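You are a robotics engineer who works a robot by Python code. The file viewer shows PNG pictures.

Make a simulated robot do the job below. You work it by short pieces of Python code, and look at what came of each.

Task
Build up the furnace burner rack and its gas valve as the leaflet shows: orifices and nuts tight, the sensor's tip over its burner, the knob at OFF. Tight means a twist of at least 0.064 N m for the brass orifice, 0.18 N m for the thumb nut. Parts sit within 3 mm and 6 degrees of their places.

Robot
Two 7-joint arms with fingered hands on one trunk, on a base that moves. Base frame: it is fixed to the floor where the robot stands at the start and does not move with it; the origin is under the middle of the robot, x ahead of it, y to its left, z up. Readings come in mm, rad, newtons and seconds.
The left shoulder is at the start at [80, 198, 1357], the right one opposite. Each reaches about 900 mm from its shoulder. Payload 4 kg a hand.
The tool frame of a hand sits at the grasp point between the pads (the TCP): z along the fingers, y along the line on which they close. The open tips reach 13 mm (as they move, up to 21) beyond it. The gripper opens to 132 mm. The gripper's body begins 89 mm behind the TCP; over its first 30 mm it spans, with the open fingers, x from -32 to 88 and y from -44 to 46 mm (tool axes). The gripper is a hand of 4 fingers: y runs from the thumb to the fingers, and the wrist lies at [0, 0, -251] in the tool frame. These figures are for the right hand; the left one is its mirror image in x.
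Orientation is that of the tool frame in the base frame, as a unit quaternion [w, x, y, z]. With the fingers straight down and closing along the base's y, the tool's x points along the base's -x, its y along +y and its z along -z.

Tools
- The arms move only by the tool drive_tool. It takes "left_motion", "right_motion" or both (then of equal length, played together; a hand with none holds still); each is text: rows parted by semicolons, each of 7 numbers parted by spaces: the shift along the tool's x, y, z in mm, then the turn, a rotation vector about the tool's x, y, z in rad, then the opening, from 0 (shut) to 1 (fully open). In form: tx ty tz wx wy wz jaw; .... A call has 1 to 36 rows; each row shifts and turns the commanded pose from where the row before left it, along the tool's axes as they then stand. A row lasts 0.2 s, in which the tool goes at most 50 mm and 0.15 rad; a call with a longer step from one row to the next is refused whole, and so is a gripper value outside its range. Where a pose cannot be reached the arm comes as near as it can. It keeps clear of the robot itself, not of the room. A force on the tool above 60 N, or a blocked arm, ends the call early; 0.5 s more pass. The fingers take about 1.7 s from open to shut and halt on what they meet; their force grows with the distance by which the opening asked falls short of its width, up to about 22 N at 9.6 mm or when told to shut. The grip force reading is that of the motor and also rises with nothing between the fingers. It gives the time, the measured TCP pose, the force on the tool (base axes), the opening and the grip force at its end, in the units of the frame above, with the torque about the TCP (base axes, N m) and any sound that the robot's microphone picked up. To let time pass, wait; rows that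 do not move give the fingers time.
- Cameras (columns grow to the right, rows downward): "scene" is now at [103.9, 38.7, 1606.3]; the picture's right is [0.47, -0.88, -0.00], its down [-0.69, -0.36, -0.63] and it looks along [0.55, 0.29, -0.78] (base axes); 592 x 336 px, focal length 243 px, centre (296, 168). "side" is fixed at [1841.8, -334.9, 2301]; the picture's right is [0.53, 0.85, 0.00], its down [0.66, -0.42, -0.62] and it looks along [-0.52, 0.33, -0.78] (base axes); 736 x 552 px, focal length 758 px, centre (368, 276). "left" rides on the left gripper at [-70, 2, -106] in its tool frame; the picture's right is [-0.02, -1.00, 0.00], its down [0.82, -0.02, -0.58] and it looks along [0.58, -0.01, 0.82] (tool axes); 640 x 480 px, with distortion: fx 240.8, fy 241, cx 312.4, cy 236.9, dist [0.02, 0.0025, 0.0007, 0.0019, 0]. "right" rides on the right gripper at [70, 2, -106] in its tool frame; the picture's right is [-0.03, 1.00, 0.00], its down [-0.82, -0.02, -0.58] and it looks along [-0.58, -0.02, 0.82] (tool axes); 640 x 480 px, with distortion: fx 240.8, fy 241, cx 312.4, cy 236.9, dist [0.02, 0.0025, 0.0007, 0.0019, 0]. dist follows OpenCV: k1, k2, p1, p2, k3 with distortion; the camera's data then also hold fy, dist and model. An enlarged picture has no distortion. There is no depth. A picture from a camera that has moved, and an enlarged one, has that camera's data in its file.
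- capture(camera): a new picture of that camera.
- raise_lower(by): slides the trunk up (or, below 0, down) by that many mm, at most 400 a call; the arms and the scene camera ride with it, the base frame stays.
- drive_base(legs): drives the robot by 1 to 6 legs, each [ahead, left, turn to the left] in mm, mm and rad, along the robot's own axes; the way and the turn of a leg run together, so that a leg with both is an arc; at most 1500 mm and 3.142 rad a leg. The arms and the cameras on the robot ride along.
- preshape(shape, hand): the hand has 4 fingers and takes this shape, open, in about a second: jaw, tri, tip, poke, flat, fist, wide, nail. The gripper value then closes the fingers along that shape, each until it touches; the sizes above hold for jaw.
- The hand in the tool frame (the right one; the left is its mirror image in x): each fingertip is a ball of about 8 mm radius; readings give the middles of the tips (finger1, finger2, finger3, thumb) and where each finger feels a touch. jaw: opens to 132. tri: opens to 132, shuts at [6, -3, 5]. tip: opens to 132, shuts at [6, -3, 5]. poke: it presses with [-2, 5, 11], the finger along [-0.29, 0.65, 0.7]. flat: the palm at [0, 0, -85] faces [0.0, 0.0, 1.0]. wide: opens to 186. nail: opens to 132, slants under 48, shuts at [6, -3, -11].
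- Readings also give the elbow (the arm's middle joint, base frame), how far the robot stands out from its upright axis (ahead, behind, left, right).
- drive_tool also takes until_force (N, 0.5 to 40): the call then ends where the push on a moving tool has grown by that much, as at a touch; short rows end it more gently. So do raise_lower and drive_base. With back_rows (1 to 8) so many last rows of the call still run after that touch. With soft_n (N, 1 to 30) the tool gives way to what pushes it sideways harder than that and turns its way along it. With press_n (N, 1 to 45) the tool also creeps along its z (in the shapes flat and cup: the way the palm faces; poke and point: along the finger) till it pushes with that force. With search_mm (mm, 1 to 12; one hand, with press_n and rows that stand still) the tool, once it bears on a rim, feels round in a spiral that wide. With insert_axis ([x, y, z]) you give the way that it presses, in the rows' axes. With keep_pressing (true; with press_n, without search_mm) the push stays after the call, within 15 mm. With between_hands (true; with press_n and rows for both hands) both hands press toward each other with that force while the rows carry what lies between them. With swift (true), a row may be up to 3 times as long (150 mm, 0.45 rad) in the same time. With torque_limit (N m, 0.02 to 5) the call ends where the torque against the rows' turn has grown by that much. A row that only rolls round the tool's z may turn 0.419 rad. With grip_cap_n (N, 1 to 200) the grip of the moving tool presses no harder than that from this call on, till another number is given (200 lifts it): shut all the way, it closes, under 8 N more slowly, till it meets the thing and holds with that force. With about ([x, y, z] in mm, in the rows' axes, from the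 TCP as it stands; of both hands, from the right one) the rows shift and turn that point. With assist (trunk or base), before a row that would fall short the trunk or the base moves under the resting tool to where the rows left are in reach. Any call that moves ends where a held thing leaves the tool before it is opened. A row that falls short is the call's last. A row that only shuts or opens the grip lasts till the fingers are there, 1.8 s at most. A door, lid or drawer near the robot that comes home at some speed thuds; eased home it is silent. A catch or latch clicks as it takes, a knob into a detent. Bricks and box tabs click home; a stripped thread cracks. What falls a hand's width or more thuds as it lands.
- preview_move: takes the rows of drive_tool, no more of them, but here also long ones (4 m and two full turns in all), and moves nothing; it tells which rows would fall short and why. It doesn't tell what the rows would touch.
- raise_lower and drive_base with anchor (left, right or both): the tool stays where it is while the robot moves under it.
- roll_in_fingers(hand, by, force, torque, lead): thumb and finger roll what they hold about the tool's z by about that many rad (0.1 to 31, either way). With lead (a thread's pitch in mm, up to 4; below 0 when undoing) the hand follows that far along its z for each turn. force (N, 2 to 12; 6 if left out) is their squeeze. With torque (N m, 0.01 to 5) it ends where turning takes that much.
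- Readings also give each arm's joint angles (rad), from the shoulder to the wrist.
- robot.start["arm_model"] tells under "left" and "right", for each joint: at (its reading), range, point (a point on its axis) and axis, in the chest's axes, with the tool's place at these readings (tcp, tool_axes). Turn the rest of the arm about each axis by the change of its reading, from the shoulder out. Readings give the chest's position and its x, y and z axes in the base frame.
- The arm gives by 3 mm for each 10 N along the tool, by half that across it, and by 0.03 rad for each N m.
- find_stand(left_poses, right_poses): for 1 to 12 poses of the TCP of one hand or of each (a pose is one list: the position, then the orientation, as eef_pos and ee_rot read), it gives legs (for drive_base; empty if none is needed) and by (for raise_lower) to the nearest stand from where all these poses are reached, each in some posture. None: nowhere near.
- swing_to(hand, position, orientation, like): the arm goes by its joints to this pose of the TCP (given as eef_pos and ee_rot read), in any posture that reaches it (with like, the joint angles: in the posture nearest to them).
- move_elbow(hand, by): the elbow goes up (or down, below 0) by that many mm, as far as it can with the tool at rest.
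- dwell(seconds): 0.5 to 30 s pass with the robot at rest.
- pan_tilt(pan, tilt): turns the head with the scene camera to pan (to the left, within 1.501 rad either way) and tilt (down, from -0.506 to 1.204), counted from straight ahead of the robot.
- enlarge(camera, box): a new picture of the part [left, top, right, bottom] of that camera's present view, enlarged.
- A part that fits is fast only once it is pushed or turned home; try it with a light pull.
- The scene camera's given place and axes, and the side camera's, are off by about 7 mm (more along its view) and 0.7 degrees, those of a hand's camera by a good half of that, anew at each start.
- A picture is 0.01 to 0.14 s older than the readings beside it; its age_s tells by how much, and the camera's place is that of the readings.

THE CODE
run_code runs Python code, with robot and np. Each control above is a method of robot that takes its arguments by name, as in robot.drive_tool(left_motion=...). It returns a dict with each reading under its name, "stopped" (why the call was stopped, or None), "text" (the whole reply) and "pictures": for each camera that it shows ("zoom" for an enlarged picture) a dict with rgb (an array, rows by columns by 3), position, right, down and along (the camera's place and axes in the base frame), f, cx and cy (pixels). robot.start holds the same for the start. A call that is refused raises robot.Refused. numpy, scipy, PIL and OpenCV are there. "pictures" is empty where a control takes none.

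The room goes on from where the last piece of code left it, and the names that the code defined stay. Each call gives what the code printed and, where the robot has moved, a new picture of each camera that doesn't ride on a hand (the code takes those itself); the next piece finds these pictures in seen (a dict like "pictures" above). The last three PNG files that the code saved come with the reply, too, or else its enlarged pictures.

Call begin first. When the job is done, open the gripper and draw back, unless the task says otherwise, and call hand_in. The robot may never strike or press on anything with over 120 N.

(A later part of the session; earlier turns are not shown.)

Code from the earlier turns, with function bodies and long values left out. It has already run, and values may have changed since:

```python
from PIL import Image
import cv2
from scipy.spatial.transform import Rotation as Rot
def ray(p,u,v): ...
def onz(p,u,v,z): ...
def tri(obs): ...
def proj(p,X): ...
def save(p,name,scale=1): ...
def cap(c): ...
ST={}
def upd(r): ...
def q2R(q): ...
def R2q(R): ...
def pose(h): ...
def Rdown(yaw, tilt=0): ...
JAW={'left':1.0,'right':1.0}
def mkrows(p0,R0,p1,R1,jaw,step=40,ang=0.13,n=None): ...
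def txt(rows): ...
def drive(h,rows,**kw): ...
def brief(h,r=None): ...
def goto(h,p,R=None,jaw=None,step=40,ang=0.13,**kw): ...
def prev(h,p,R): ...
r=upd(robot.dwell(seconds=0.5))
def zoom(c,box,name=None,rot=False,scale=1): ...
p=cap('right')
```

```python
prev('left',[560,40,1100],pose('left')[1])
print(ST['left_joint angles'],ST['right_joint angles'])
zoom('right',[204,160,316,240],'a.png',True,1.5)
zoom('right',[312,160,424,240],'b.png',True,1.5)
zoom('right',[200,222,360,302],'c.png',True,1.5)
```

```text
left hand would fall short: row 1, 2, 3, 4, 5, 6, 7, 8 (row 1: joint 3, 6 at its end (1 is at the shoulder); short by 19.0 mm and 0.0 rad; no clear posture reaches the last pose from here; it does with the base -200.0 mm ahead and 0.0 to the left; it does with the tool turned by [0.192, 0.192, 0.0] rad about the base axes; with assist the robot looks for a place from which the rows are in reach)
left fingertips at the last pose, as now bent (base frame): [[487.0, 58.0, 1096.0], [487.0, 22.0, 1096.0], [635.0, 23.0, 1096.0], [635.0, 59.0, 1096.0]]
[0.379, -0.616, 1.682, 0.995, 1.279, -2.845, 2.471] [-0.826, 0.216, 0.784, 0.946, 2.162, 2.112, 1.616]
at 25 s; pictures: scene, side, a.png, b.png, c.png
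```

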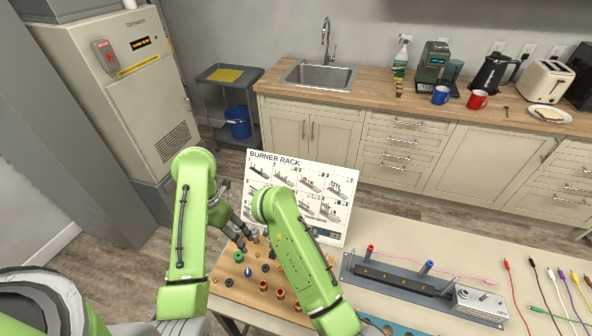

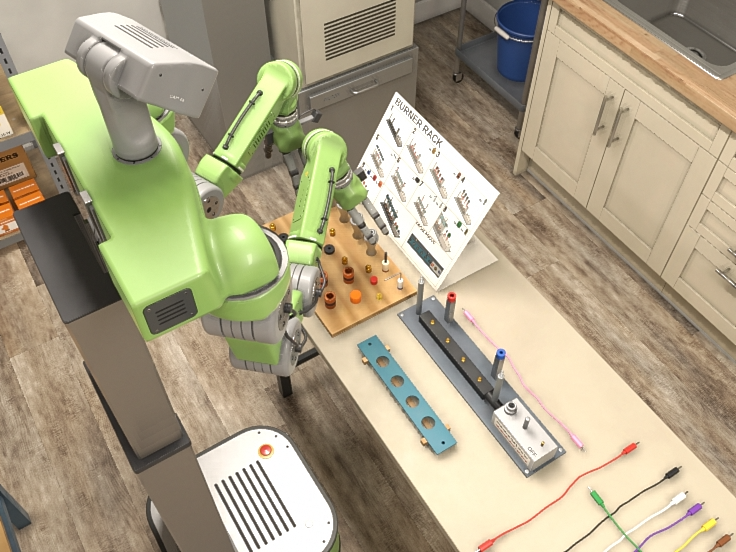

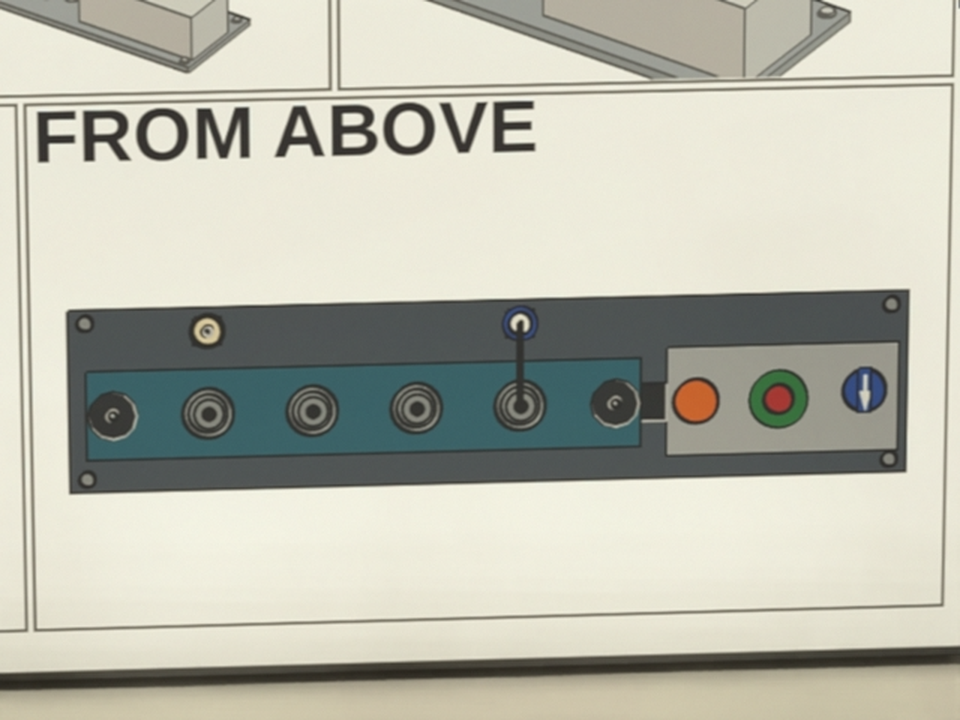

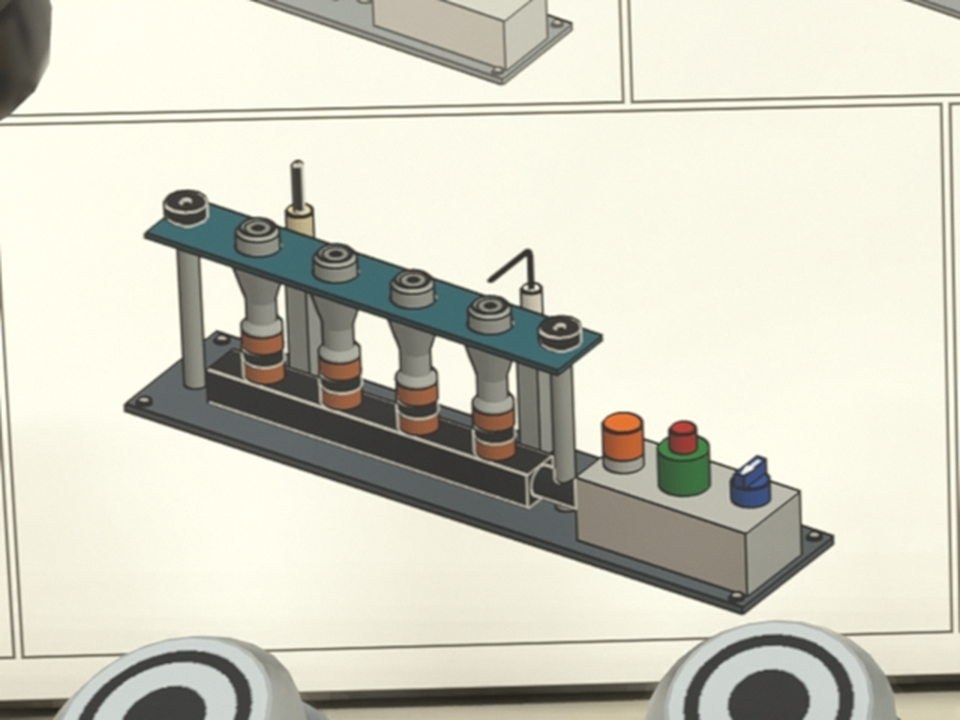

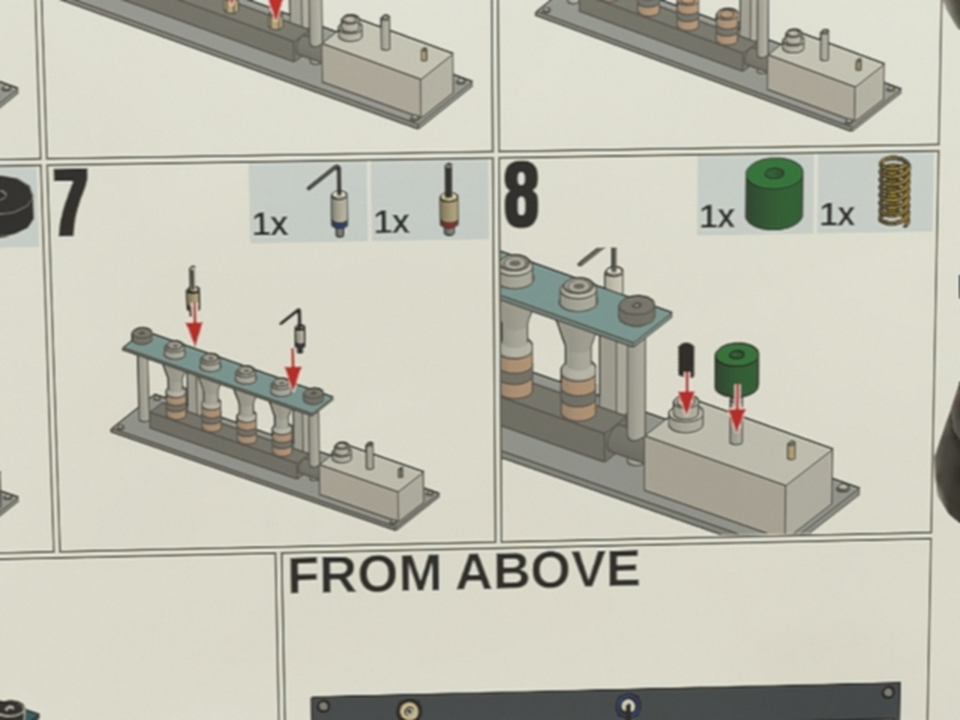

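```python
_drive=drive
def drive(h,rows,**kw):
    r=upd(robot.drive_tool(**{h+'_motion':txt(rows)},**kw));JAW[h]=rows[-1][6]
    known=set(k.split(':')[0] for k in [])
    extra=[l for l in r['text'].split('\n') if not any(l.startswith(s) for s in ('time_s','left_','right_','trunk travel','robot x','stands out','chest ','head pan'))]
    if extra and VERB: print('  >>',' | '.join(extra))
    return r
VERB=True
prev('left',[400,60,1060],Rdown(-45))
goto('left',[560,200,1060],Rdown(-70));brief('left')
goto('left',[400,60,1060],Rdown(-45));brief('left')
zoom('right',[270,290,420,370],'a.png',True,1.5)
zoom('right',[200,290,320,370],'b.png',True,1.5)
goto('right',[720,280,1030],Rdown(-90,-25));brief('right')
p=cap('right');save(p,'c.png',1.5)
```

```text
every row is in reach
left fingertips at the last pose, as now bent (base frame): [[336.0, 20.0, 1057.0], [361.0, -5.0, 1056.0], [466.0, 99.0, 1057.0], [440.0, 125.0, 1057.0]]
  >> left joints allow a turn about the tool's z of: [5.585, -0.698]
left pos [ 561.4  198.1 1061.3] yaw -70.0 z [0.004, -0.001, -1.0] F [0.2, 0.2, 0.2] T [0.01, 0.01, 0.01] w 131.9 gf 0.1 stop None
  >> left joints allow a turn about the tool's z of: [5.411, -0.873]
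left pos [ 398.2   62.5 1060.6] yaw -44.9 z [-0.006, -0.004, -1.0] F [-0.3, 0.0, 0.3] T [0.02, 0.0, 0.0] w 131.9 gf 0.0 stop None
  >> right joints allow a turn about the tool's z of: [1.047, -5.061]
right pos [ 720.1  279.5 1030.5] yaw -90.0 z [0.004, 0.421, -0.907] F [0.7, 0.2, 0.3] T [0.01, 0.02, 0.0] w 131.7 gf 0.0 stop None
at 29 s; pictures: scene, side, a.png, b.png, c.png
```

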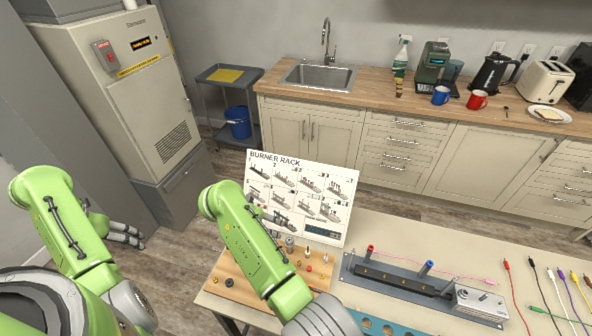

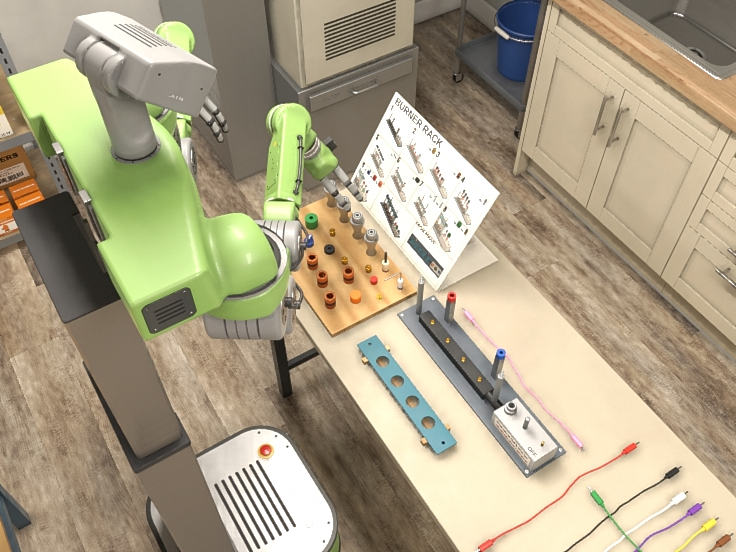

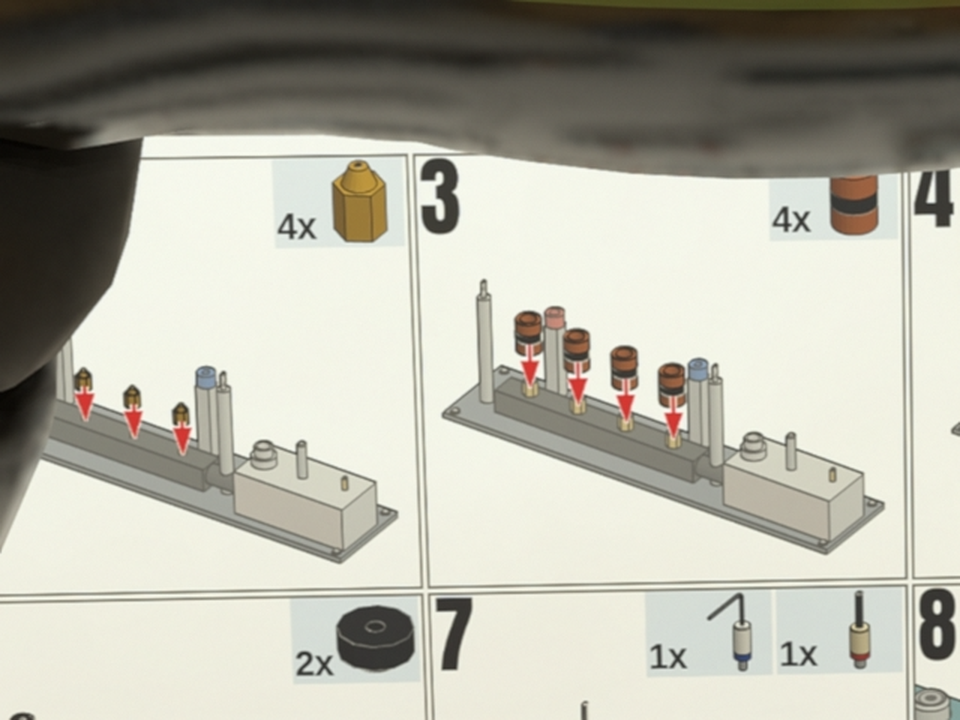

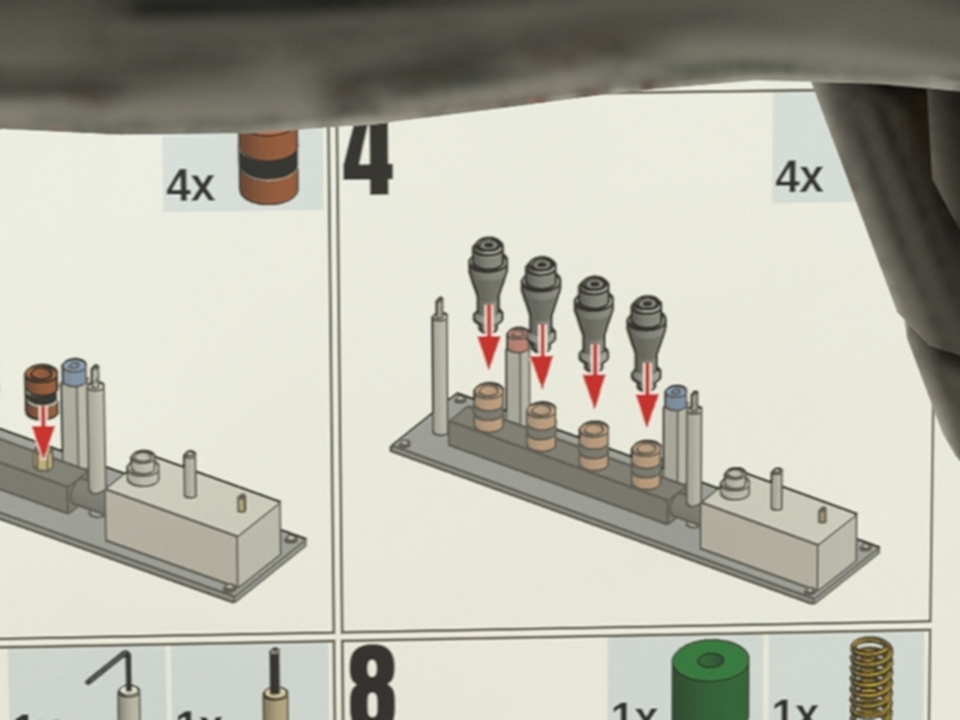

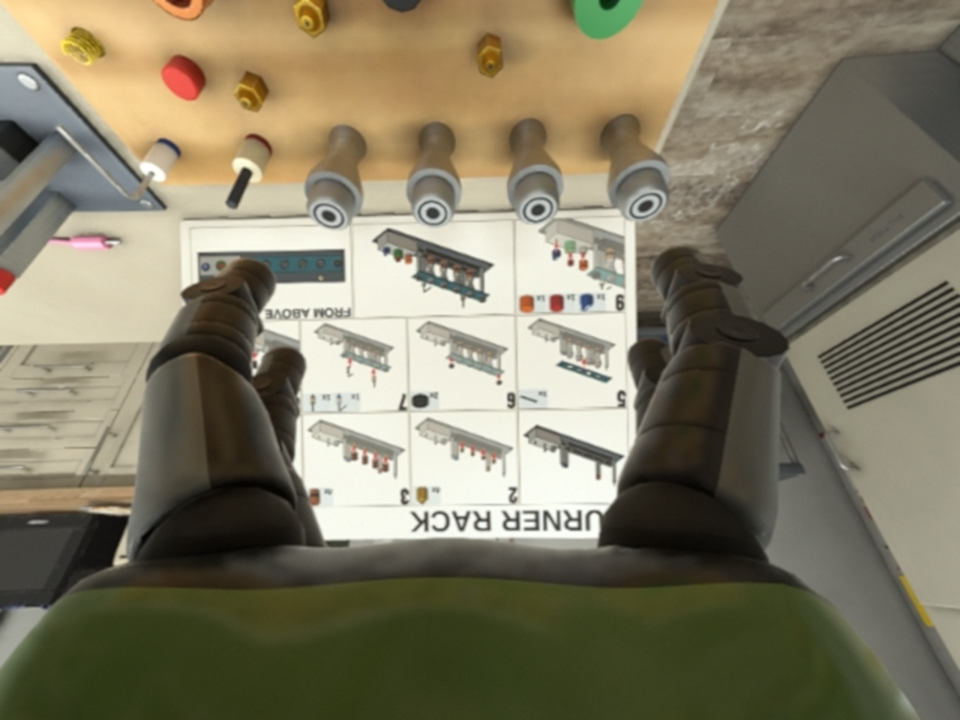

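```python
zoom('right',[334,138,434,213],'a.png',True,1.5)
zoom('right',[268,200,424,290],'b.png',True,1.5)
```

```text
at 29 s; pictures: a.png, b.png
```

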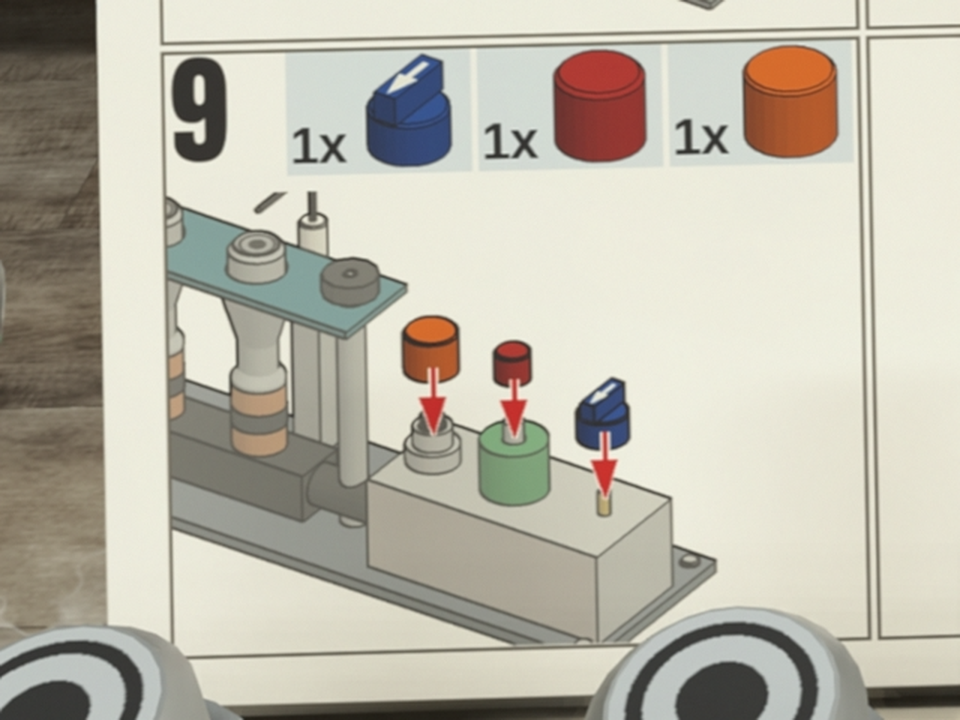

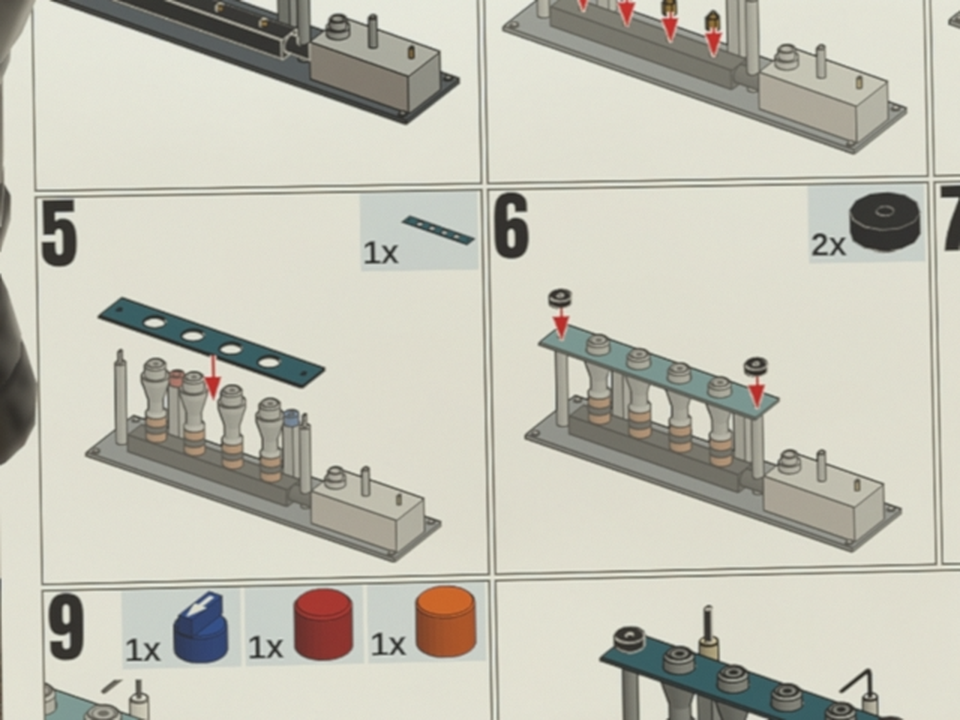

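```python
V={}
goto('right',[760,280,1020],Rdown(-90,10));brief('right')
V['t1']=cap('right');save(V['t1'],'a.png',1.5)
goto('right',[1130,330,1040],Rdown(-90,0));brief('right')
V['r1']=cap('right');save(V['r1'],'b.png',1.5)
goto('right',[1330,330,1040],Rdown(-90,0));brief('right')
V['r2']=cap('right');save(V['r2'],'c.png',1.5)
print(ST['right_eef_pos'],ST['right_ee_rot'])
np.set_printoptions(precision=4)
print({a:b for a,b in V['r2'].items() if a!='rgb'})
np.set_printoptions(precision=2)
```

```text
>> right joints allow a turn about the tool's z of: [0.0, 0.0]
right pos [ 761.2  280.1 1020.8] yaw -89.9 z [-0.001, -0.17, -0.985] F [0.5, 0.1, -1.0] T [0.02, -0.03, 0.02] w 131.7 gf 0.1 stop None
  >> right joints allow a turn about the tool's z of: [2.443, -3.84]
right pos [1130.1  328.7 1040.2] yaw -89.8 z [0.0, -0.006, -1.0] F [-0.2, 0.5, -0.1] T [0.03, -0.01, 0.01] w 131.7 gf 0.0 stop None
  >> right joints allow a turn about the tool's z of: [2.967, -3.491]
right pos [1330.   331.8 1040.5] yaw -89.8 z [-0.001, 0.004, -1.0] F [-0.3, 0.8, 0.1] T [0.04, 0.01, 0.01] w 131.7 gf 0.1 stop None
[1330.0, 331.8, 1040.5] [-0.001, 0.708, -0.706, -0.002]
{'position': array([1329.8,  260.2, 1148.2]), 'right': array([-0.9997,  0.0232, -0.0006]), 'down': array([0.0185, 0.814 , 0.5804]), 'along': array([ 0.0139,  0.5803, -0.8143]), 'f': 240.8, 'cx': 312.4, 'cy': 236.9, 'fy': 241.0, 'dist': array([0.02  , 0.0025, 0.0007, 0.0019, 0.    ]), 'model': 'radial', 'age_s': 0.038}
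at 37 s; pictures: scene, side, a.png, b.png, c.png
```

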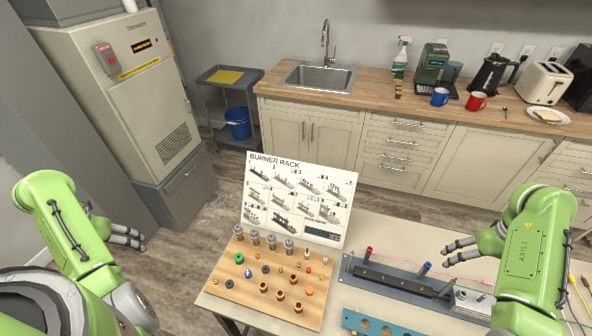

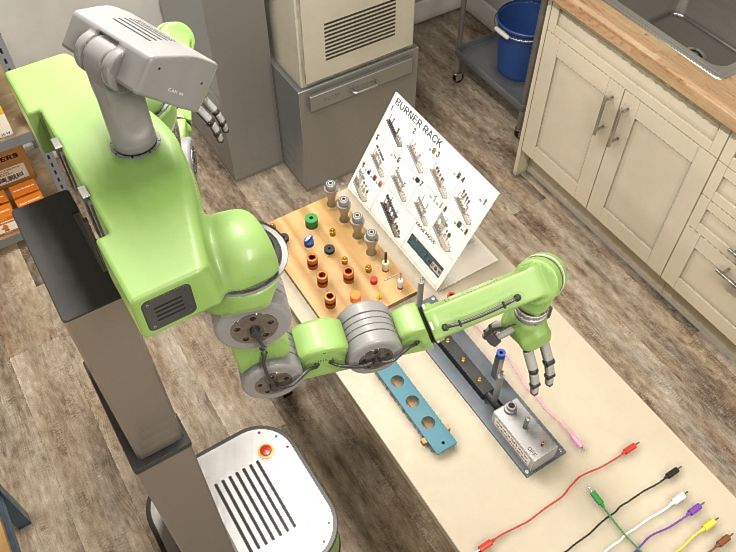

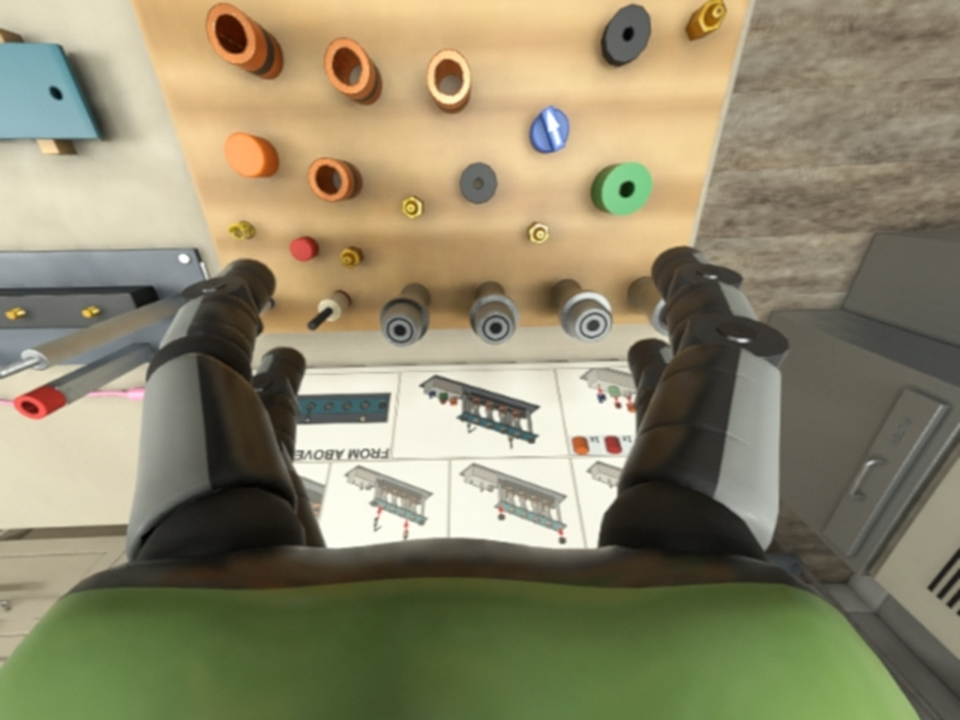

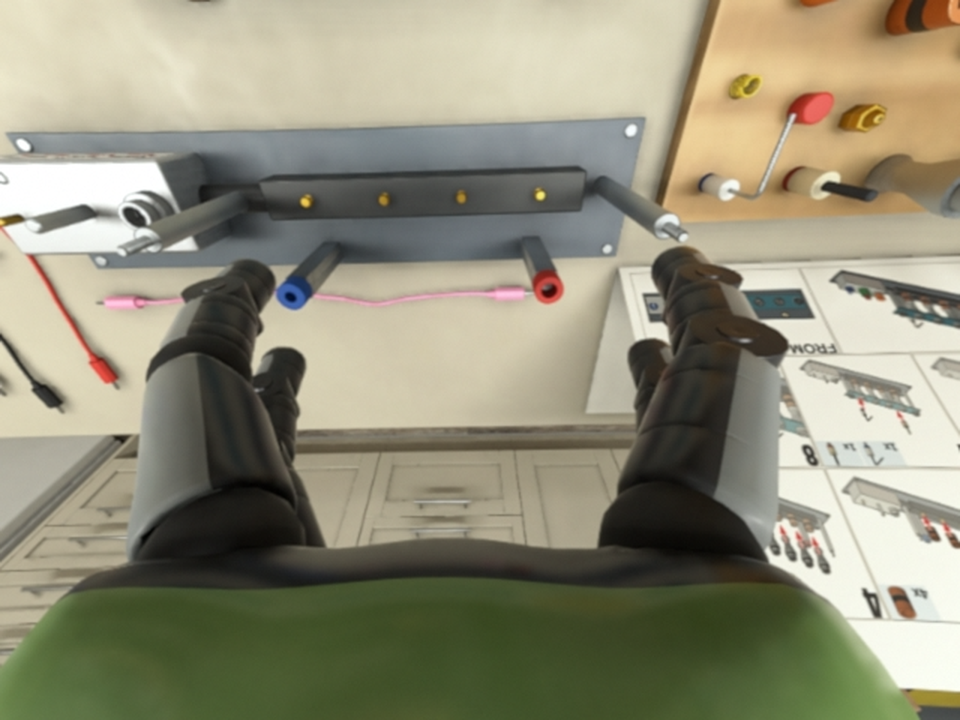

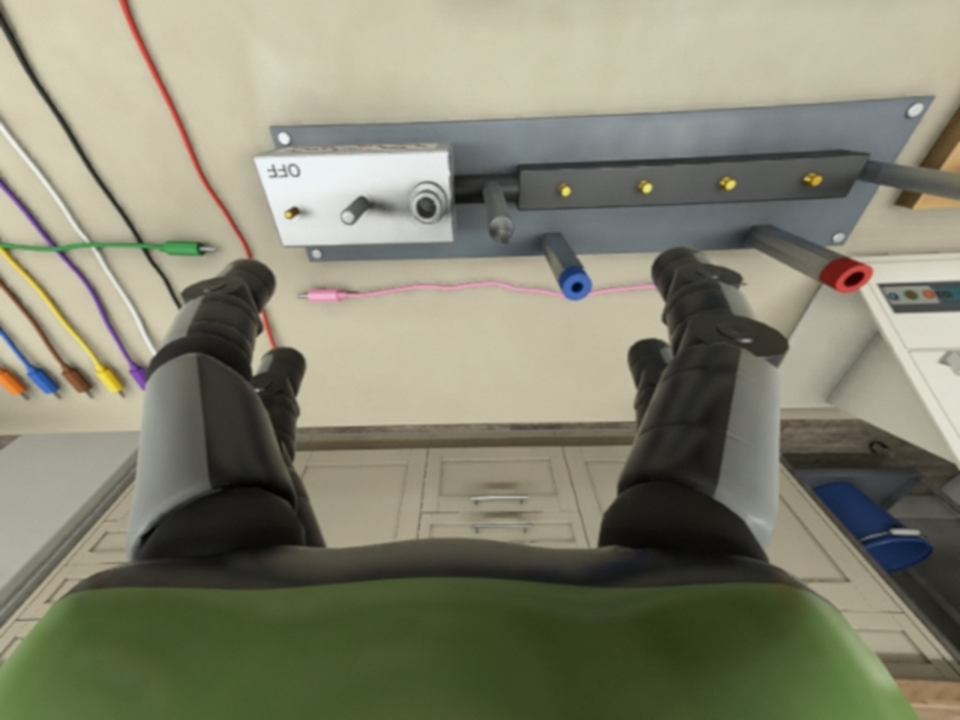

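```python
print(ST['right_elbow'],ST['right_joint angles'],ST['chest position'])
F={'s1':((540,194),(815,181)),'s2':((461,198),(730,184)),'s3':((384,200),(646,187)),'s4':((305,202),(565,190)),
'red':((548,288),(849,277)),'blue':((292,294),(576,286)),'postR':((123,250),(503,237)),'tower':((134,214),(428,206)),'stem':((33,226),(348,217)),
'scr1':((631,131),(915,110)),'scr2':((607,248),(838,238)),'scr3':((24,145),(284,138)),'scr4':((100,261),(316,254))}
W={}
for k,(a,b) in F.items():
    X,e=tri([(V['r1'],a[0]/1.5,a[1]/1.5),(V['r2'],b[0]/1.5,b[1]/1.5)]);W[k]=X;print(k,X,e)
X,e=tri([(V['r1'],684/1.5,238/1.5),(V['t1'],2/1.5,374/1.5)]);print('postL',X,e)
X,e=tri([(V['r1'],812/1.5,106/1.5),(V['t1'],303/1.5,247/1.5)]);print('redcap',X,e)
```

```text
[1248.3, 37.7, 1238.8] [0.284, 0.073, 1.23, 0.56, 2.258, 2.365, 0.405] [998.7, -218.6, 1415.9]
s1 [1078.43  319.3   852.78] [0.44, 0.44]
s2 [1138.19  319.68  852.99] [0.38, 0.38]
s3 [1197.64  320.25  850.09] [0.48, 0.48]
s4 [1258.35  320.3   851.03] [0.51, 0.51]
red [1078.33  367.33  915.06] [0.22, 0.22]
blue [1257.69  368.57  914.31] [0.61, 0.61]
postR [1313.35  320.54  958.32] [0.46, 0.46]
tower [1358.97  319.39  889.22] [0.34, 0.34]
stem [1408.86  321.39  907.43] [0.27, 0.27]
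scr1 [1008.47  282.37  822.06] [0.45, 0.45]
scr2 [1008.23  372.66  821.87] [0.48, 0.48]
scr3 [1474.63  284.33  818.72] [0.32, 0.32]
scr4 [1474.91  375.84  818.85] [0.03, 0.03]
postL [1021.25  320.89  958.04] [0.35, 0.35]
redcap [895.02 272.19 837.92] [0.02, 0.02]
at 37 s; pictures: none, as the robot has not moved
```

```python
from PIL import ImageDraw
CAL={'right':np.zeros(6),'left':np.zeros(6)}
def corr(p,h='right',c=None):
    c=CAL[h] if c is None else c
    Rg=np.column_stack([p['right'],p['down'],p['along']]).astype(float)
    U,_,Vt=np.linalg.svd(Rg);Rg=U@Vt
    Rt=Rg@Rot.from_rotvec(c[3:]).as_matrix()
    q=dict(p);q['position']=np.array(p['position'],float)+Rg@c[:3];q['right'],q['down'],q['along']=Rt.T
    q['raw']=p
    return q
def projN(p,X):
    X=np.asarray(X,float).reshape(-1,3)-p['position']
    c=np.stack([X@p['right'],X@p['down'],X@p['along']],1)
    x=c[:,0]/c[:,2];y=c[:,1]/c[:,2]
    if p.get('dist') is not None:
        k1,k2,p1,p2,k3=p['dist'];r2=x*x+y*y;s=1+k1*r2+k2*r2*r2+k3*r2**3
        x,y=x*s+2*p1*x*y+p2*(r2+2*x*x),y*s+p1*(r2+2*y*y)+2*p2*x*y
    return np.stack([p['cx']+p['f']*x,p['cy']+p.get('fy',p['f'])*y],1)
def look(X,h='right',base=None,w=107):
    if base is None: base=corr(cap(h),h)
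    u,v=projN(base,X)[0];hh=w*0.75
    if not(0<u<640 and 0<v<480): return None
    l=int(round(np.clip(u-w/2,0,640-w)));t=int(round(np.clip(v-hh/2,0,480-hh)))
    return corr(zoom(h,[l,t,l+w,t+hh]),h)
def rect(p,X,half=20,n=320):
    s=(np.arange(n)+0.5)/n*2*half-half
    gx,gy=np.meshgrid(s,-s)
    Pn=np.stack([X[0]+gx,X[1]+gy,np.full_like(gx,X[2])],-1).reshape(-1,3)
    uv=projN(p,Pn).reshape(n,n,2).astype(np.float32)
    return cv2.remap(p['rgb'],uv[...,0],uv[...,1],cv2.INTER_CUBIC)
def tile(ims,name,cols=4,labels=None):
    h=max(i.shape[0] for i in ims);w=max(i.shape[1] for i in ims);rows=(len(ims)+cols-1)//cols
    T=Image.new('RGB',(w*min(cols,len(ims)),h*rows))
    d=ImageDraw.Draw(T)
    for k,i in enumerate(ims):
        T.paste(Image.fromarray(i),((k%cols)*w,(k//cols)*h))
        if labels: d.text(((k%cols)*w+3,(k//cols)*h+3),str(labels[k]),fill=(255,0,255))
    T.save(name)
def grid(im,half,stepmm=5):
    im=im.copy();n=im.shape[0]
    for m in np.arange(-int(half//stepmm)*stepmm,half+.01,stepmm):
        k=int(round((m+half)/(2*half)*n-0.5));L=14 if abs(m)<1e-6 else 6
        cv2.line(im,(k,0),(k,L),(255,0,255));cv2.line(im,(k,n-L),(k,n),(255,0,255));cv2.line(im,(0,k),(L,k),(255,0,255));cv2.line(im,(n-L,k),(n,k),(255,0,255))
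    c=n//2;cv2.line(im,(c-5,c),(c+5,c),(0,255,0));cv2.line(im,(c,c-5),(c,c+5),(0,255,0))
    return im
W['postL']=np.array([1021.3,320.5,958.]);W['shaft']=np.array([1456,326,882.])
goto('right',[1310,360,1010],Rdown(-90,0));brief('right');print(ST['right_elbow'])
b=corr(cap('right'))
ims=[];labs=[]
for k in ['s3','s4','blue','postR','tower','stem','shaft','scr3']:
    z=look(W[k],base=b);ims.append(grid(rect(z,W[k],20),20));labs.append(k)
print({a:v for a,v in z['raw'].items() if a!='rgb'})
tile(ims,'a.png',4,labs)
```

```text
>> right joints allow a turn about the tool's z of: [2.793, -3.665]
right pos [1309.5  358.6 1010.4] yaw -90.5 z [-0.0, -0.003, -1.0] F [-1.1, 0.1, -0.3] T [-0.02, 0.0, 0.02] w 131.7 gf 0.0 stop None
[1240.5, 60.8, 1232.2]
{'position': array([1309.2,  289.7, 1116.7]), 'right': array([-1.  ,  0.03,  0.  ]), 'down': array([0.03, 0.82, 0.58]), 'along': array([ 0.02,  0.57, -0.82]), 'f': 1468.3, 'cx': 1314.7, 'cy': 1268.6, 'age_s': 0.028}
at 38 s; pictures: scene, side, a.png
```

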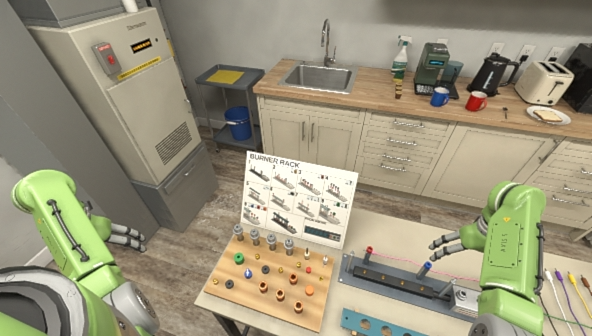

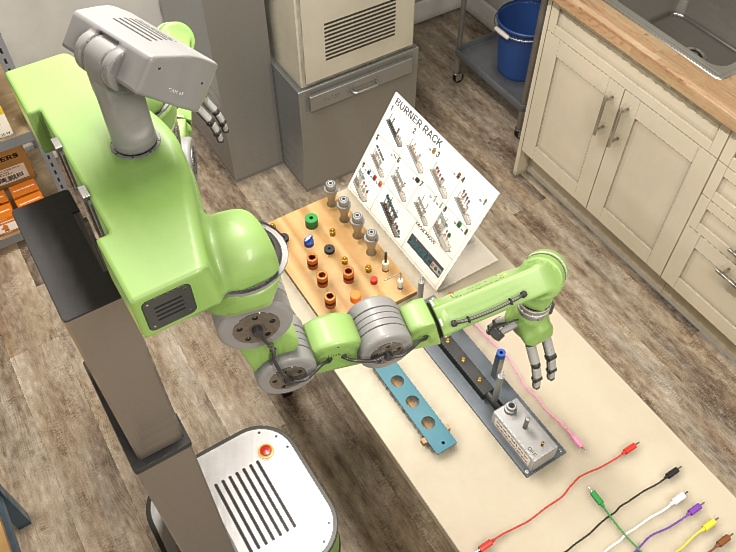

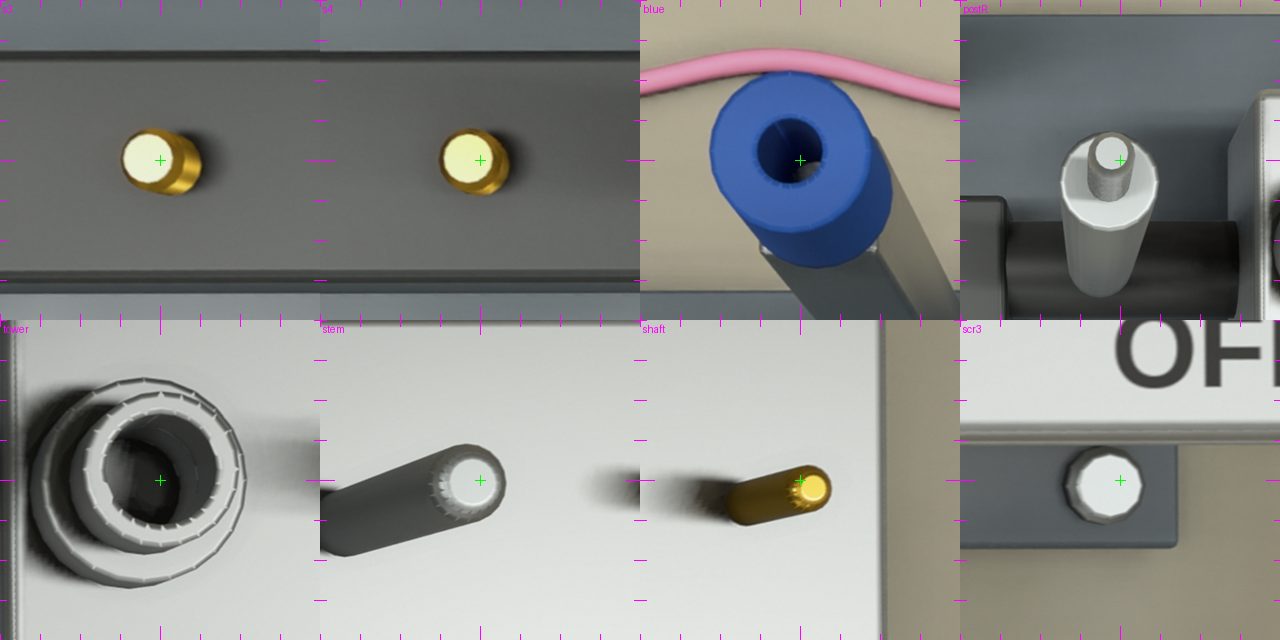

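```python
VERB=False
DATA=[]
def visible(b,X):
    u,v=projN(b,X)[0]
    if not(25<u<615 and 15<v<340): return False
    if v>160 and (u<215 or u>405): return False
    return True
def collect(keys,h='right'):
    b=corr(cap(h),h);d={}
    for k in keys:
        if visible(b,W[k]): d[k]=look(W[k],h,base=b)['raw']
    DATA.append(d);print(len(DATA)-1,list(d));return d
KEYS=['red','blue','tower','stem','scr1','scr2','scr3','scr4','s1','s2','s3','s4','postL','postR','shaft']
collect(KEYS)
for p,yaw,t in [([1200,380,1010],-90,0),([1200,340,1010],-40,0),([1200,330,1010],0,0),([1260,300,1010],45,0),([1240,280,1010],90,0)]:
    goto('right',p,Rdown(yaw,t));robot.dwell(seconds=0.5);brief('right');print(ST['right_joint angles'],ST['right_elbow'])
    collect(KEYS)
```

```text
0 ['blue', 'tower', 'stem', 'scr2', 'scr3', 'scr4', 's1', 's2', 's3', 's4', 'postR', 'shaft']
right pos [1200.1  380.7 1010.9] yaw -90.0 z [0.007, -0.001, -1.0] F [0.1, -0.2, 0.8] T [-0.02, -0.01, -0.02] w 131.7 gf 0.1 stop None
[0.016, 0.257, 0.956, 0.6, 2.309, 2.285, 0.73] [1199.0, 72.5, 1222.2]
1 ['red', 'blue', 'tower', 'stem', 'scr1', 'scr2', 'scr4', 's1', 's2', 's3', 's4', 'postR']
right pos [1201.5  339.7 1009.3] yaw -39.8 z [-0.007, -0.002, -1.0] F [0.2, 0.2, -0.1] T [-0.02, 0.02, 0.02] w 131.7 gf 0.1 stop None
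[0.023, 0.009, 1.223, 0.567, 2.335, 2.262, -0.134] [1196.7, 32.4, 1226.3]
2 ['red', 'blue', 'scr2', 's1', 's2', 's3', 's4']
right pos [1199.1  329.6 1011.1] yaw 0.1 z [0.002, 0.002, -1.0] F [-0.1, 0.7, -0.4] T [-0.02, -0.01, -0.04] w 131.7 gf 0.0 stop None
[0.014, -0.063, 1.346, 0.494, 2.356, 2.215, -0.798] [1196.3, 21.7, 1236.1]
3 ['red', 'blue', 'scr1', 'scr2', 's1', 's2', 's3', 's4', 'postL']
right pos [1262.1  300.  1008.1] yaw 45.0 z [-0.002, 0.004, -1.0] F [0.0, 1.1, -0.1] T [0.02, 0.02, -0.01] w 131.7 gf 0.1 stop None
[0.155, -0.208, 1.497, 0.494, 2.353, 2.225, -1.724] [1218.7, -5.2, 1227.8]
4 ['blue', 'tower', 's2', 's3', 's4', 'postR']
right pos [1238.4  278.8 1009.7] yaw 89.8 z [0.003, 0.003, -1.0] F [-0.1, -0.9, 0.4] T [0.02, 0.0, 0.0] w 131.7 gf 0.0 stop None
[0.108, -0.339, 1.592, 0.578, 2.295, 2.306, -2.515] [1209.3, -26.9, 1217.0]
5 ['red', 'blue', 'tower', 'stem', 'scr1', 'scr2', 'scr3', 's1', 's2', 's3', 's4', 'postR', 'shaft']
at 49 s; pictures: scene, side, 141_zoom.png, 142_zoom.png, 143_zoom.png
```

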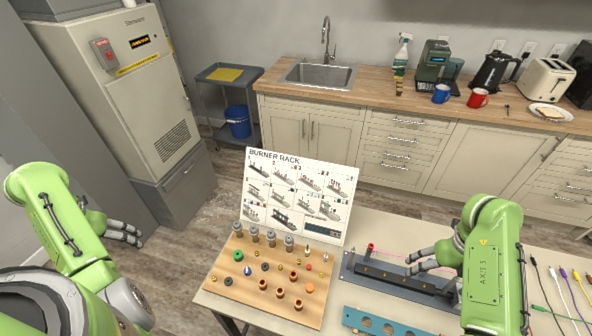

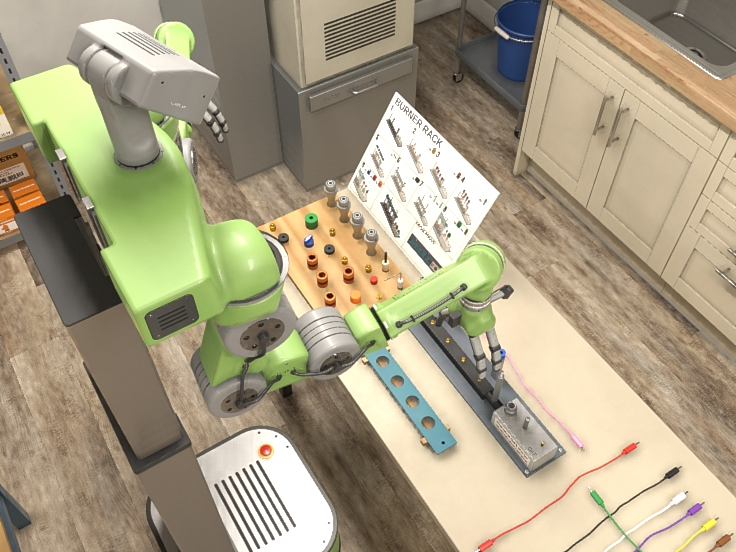

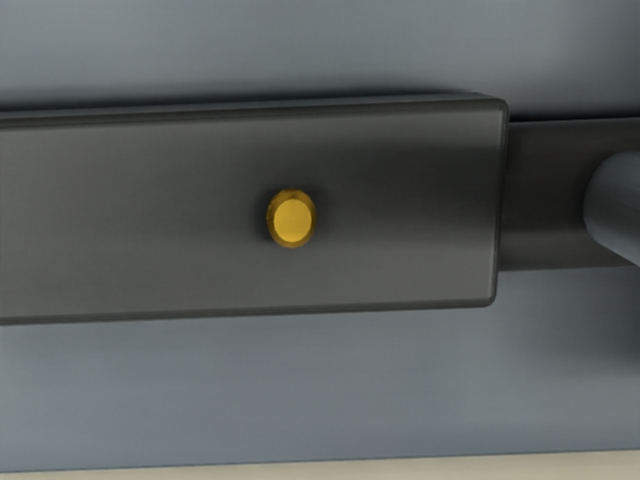

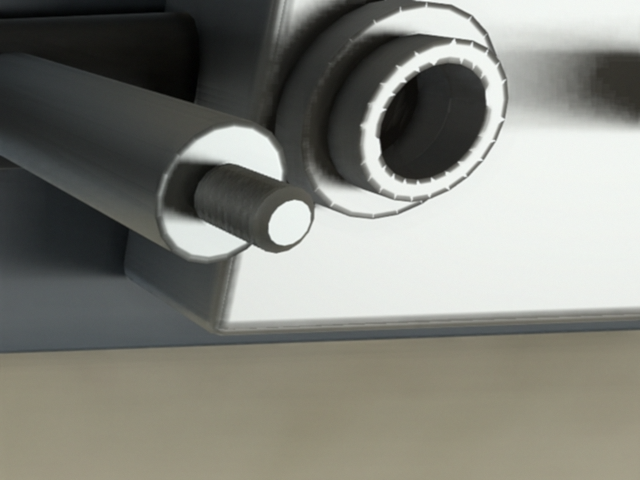

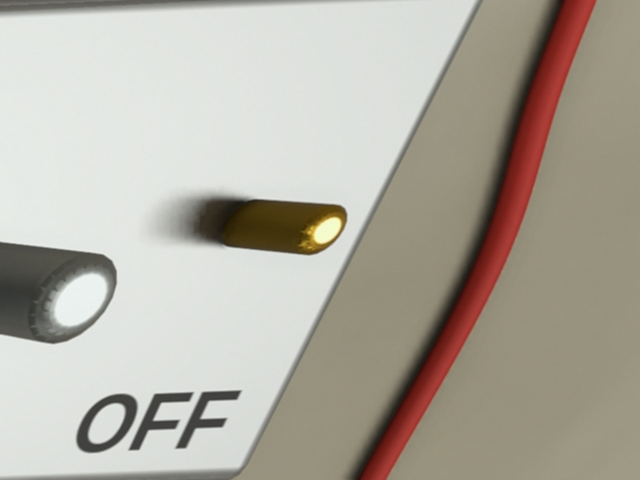

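```python
import time
from scipy.ndimage import map_coordinates,gaussian_filter
from scipy.optimize import least_squares
def findc(p,X,r,sign,search=8,res=0.1,rtol=0.12,ang=None,ch=None):
    # sign +1: brighter inside; -1 darker inside; 0 any
    half=search+r*1.3+2;n=int(2*half/res);im=rect(p,X,half,n);res=2*half/n
    g=im.astype(np.float32);g=g.mean(2) if ch is None else g@np.array(ch,np.float32)
    g=gaussian_filter(g,1.2);gy,gx=np.gradient(g)
    mag=np.hypot(gx,gy);sc=1/(mag+1.5);gxn=gx*sc;gyn=gy*sc
    th=np.linspace(0,2*np.pi,72,endpoint=False) if ang is None else np.radians(np.linspace(ang[0],ang[1],60))
    c,s=np.cos(th),-np.sin(th)
    best=(-1e9,);S=int(search/res);c0=n//2
    for rr in r*np.linspace(1-rtol,1+rtol,5):
        acc=np.zeros((2*S+1,2*S+1),np.float32)
        for a,b in zip(c,s):
            dx=int(round(a*rr/res));dy=int(round(b*rr/res))
            sl=(slice(c0-S+dy,c0+S+1+dy),slice(c0-S+dx,c0+S+1+dx))
            v=-(gxn[sl]*a+gyn[sl]*b);acc+=np.abs(v) if sign==0 else v*sign
        k=np.unravel_index(acc.argmax(),acc.shape)
        if acc[k]>best[0]:best=(acc[k],k[1]-S+c0,k[0]-S+c0,rr/res)
    score=best[0]/len(th);cx,cy,rr=best[1:]
    for it in range(2):
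        t=np.linspace(-4,4,33);px=cx+np.outer(c,rr+t);py=cy+np.outer(s,rr+t)
        v=-(map_coordinates(gx,[py,px],order=1)*c[:,None]+map_coordinates(gy,[py,px],order=1)*s[:,None])
        v=np.abs(v) if sign==0 else v*sign
        k=v.argmax(1);i=np.arange(len(th));ex,ey=px[i,k],py[i,k];w=np.clip(v[i,k],0,3)/3*((k>0)&(k<32))
        f=least_squares(lambda q:w*(np.hypot(ex-q[0],ey-q[1])-q[2]),[cx,cy,rr],loss='soft_l1',f_scale=0.5);cx,cy,rr=f.x
    C=np.array([X[0]+(cx+0.5)*res-half,X[1]-((cy+0.5)*res-half),X[2]])
    im=im.copy();cv2.circle(im,(int(cx*16),int(cy*16)),int(rr*16),(255,0,255),1,cv2.LINE_AA,4)
    return C,rr*res,score,im
RAD={'red':(5.0,-1),'blue':(4.1,-1),'tower':(7.1,-1),'stem':(2.9,1),'postL':(2.0,1),'postR':(2.0,1),'shaft':(1.5,1)}
for i in '1234':RAD['s'+i]=(3.0,1);RAD['scr'+i]=(3.9,1)
def detect_all(show=True):
    OBS=[];ims=[];labs=[]
    for i,d in enumerate(DATA):
        for k,raw in d.items():
            p=corr(raw);C,r,sc,im=findc(p,W[k],*RAD[k],search=9)
            u,v=projN(p,C)[0];OBS.append((i,k,raw,u,v,sc));ims.append(cv2.resize(im,(128,128),interpolation=cv2.INTER_AREA));labs.append(f'{i} {k} {r:.2f} {sc:.2f}')
    tile(ims,'a.png',10,labs);return OBS
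OBS=detect_all()
```

```text
at 49 s; pictures: a.png
```

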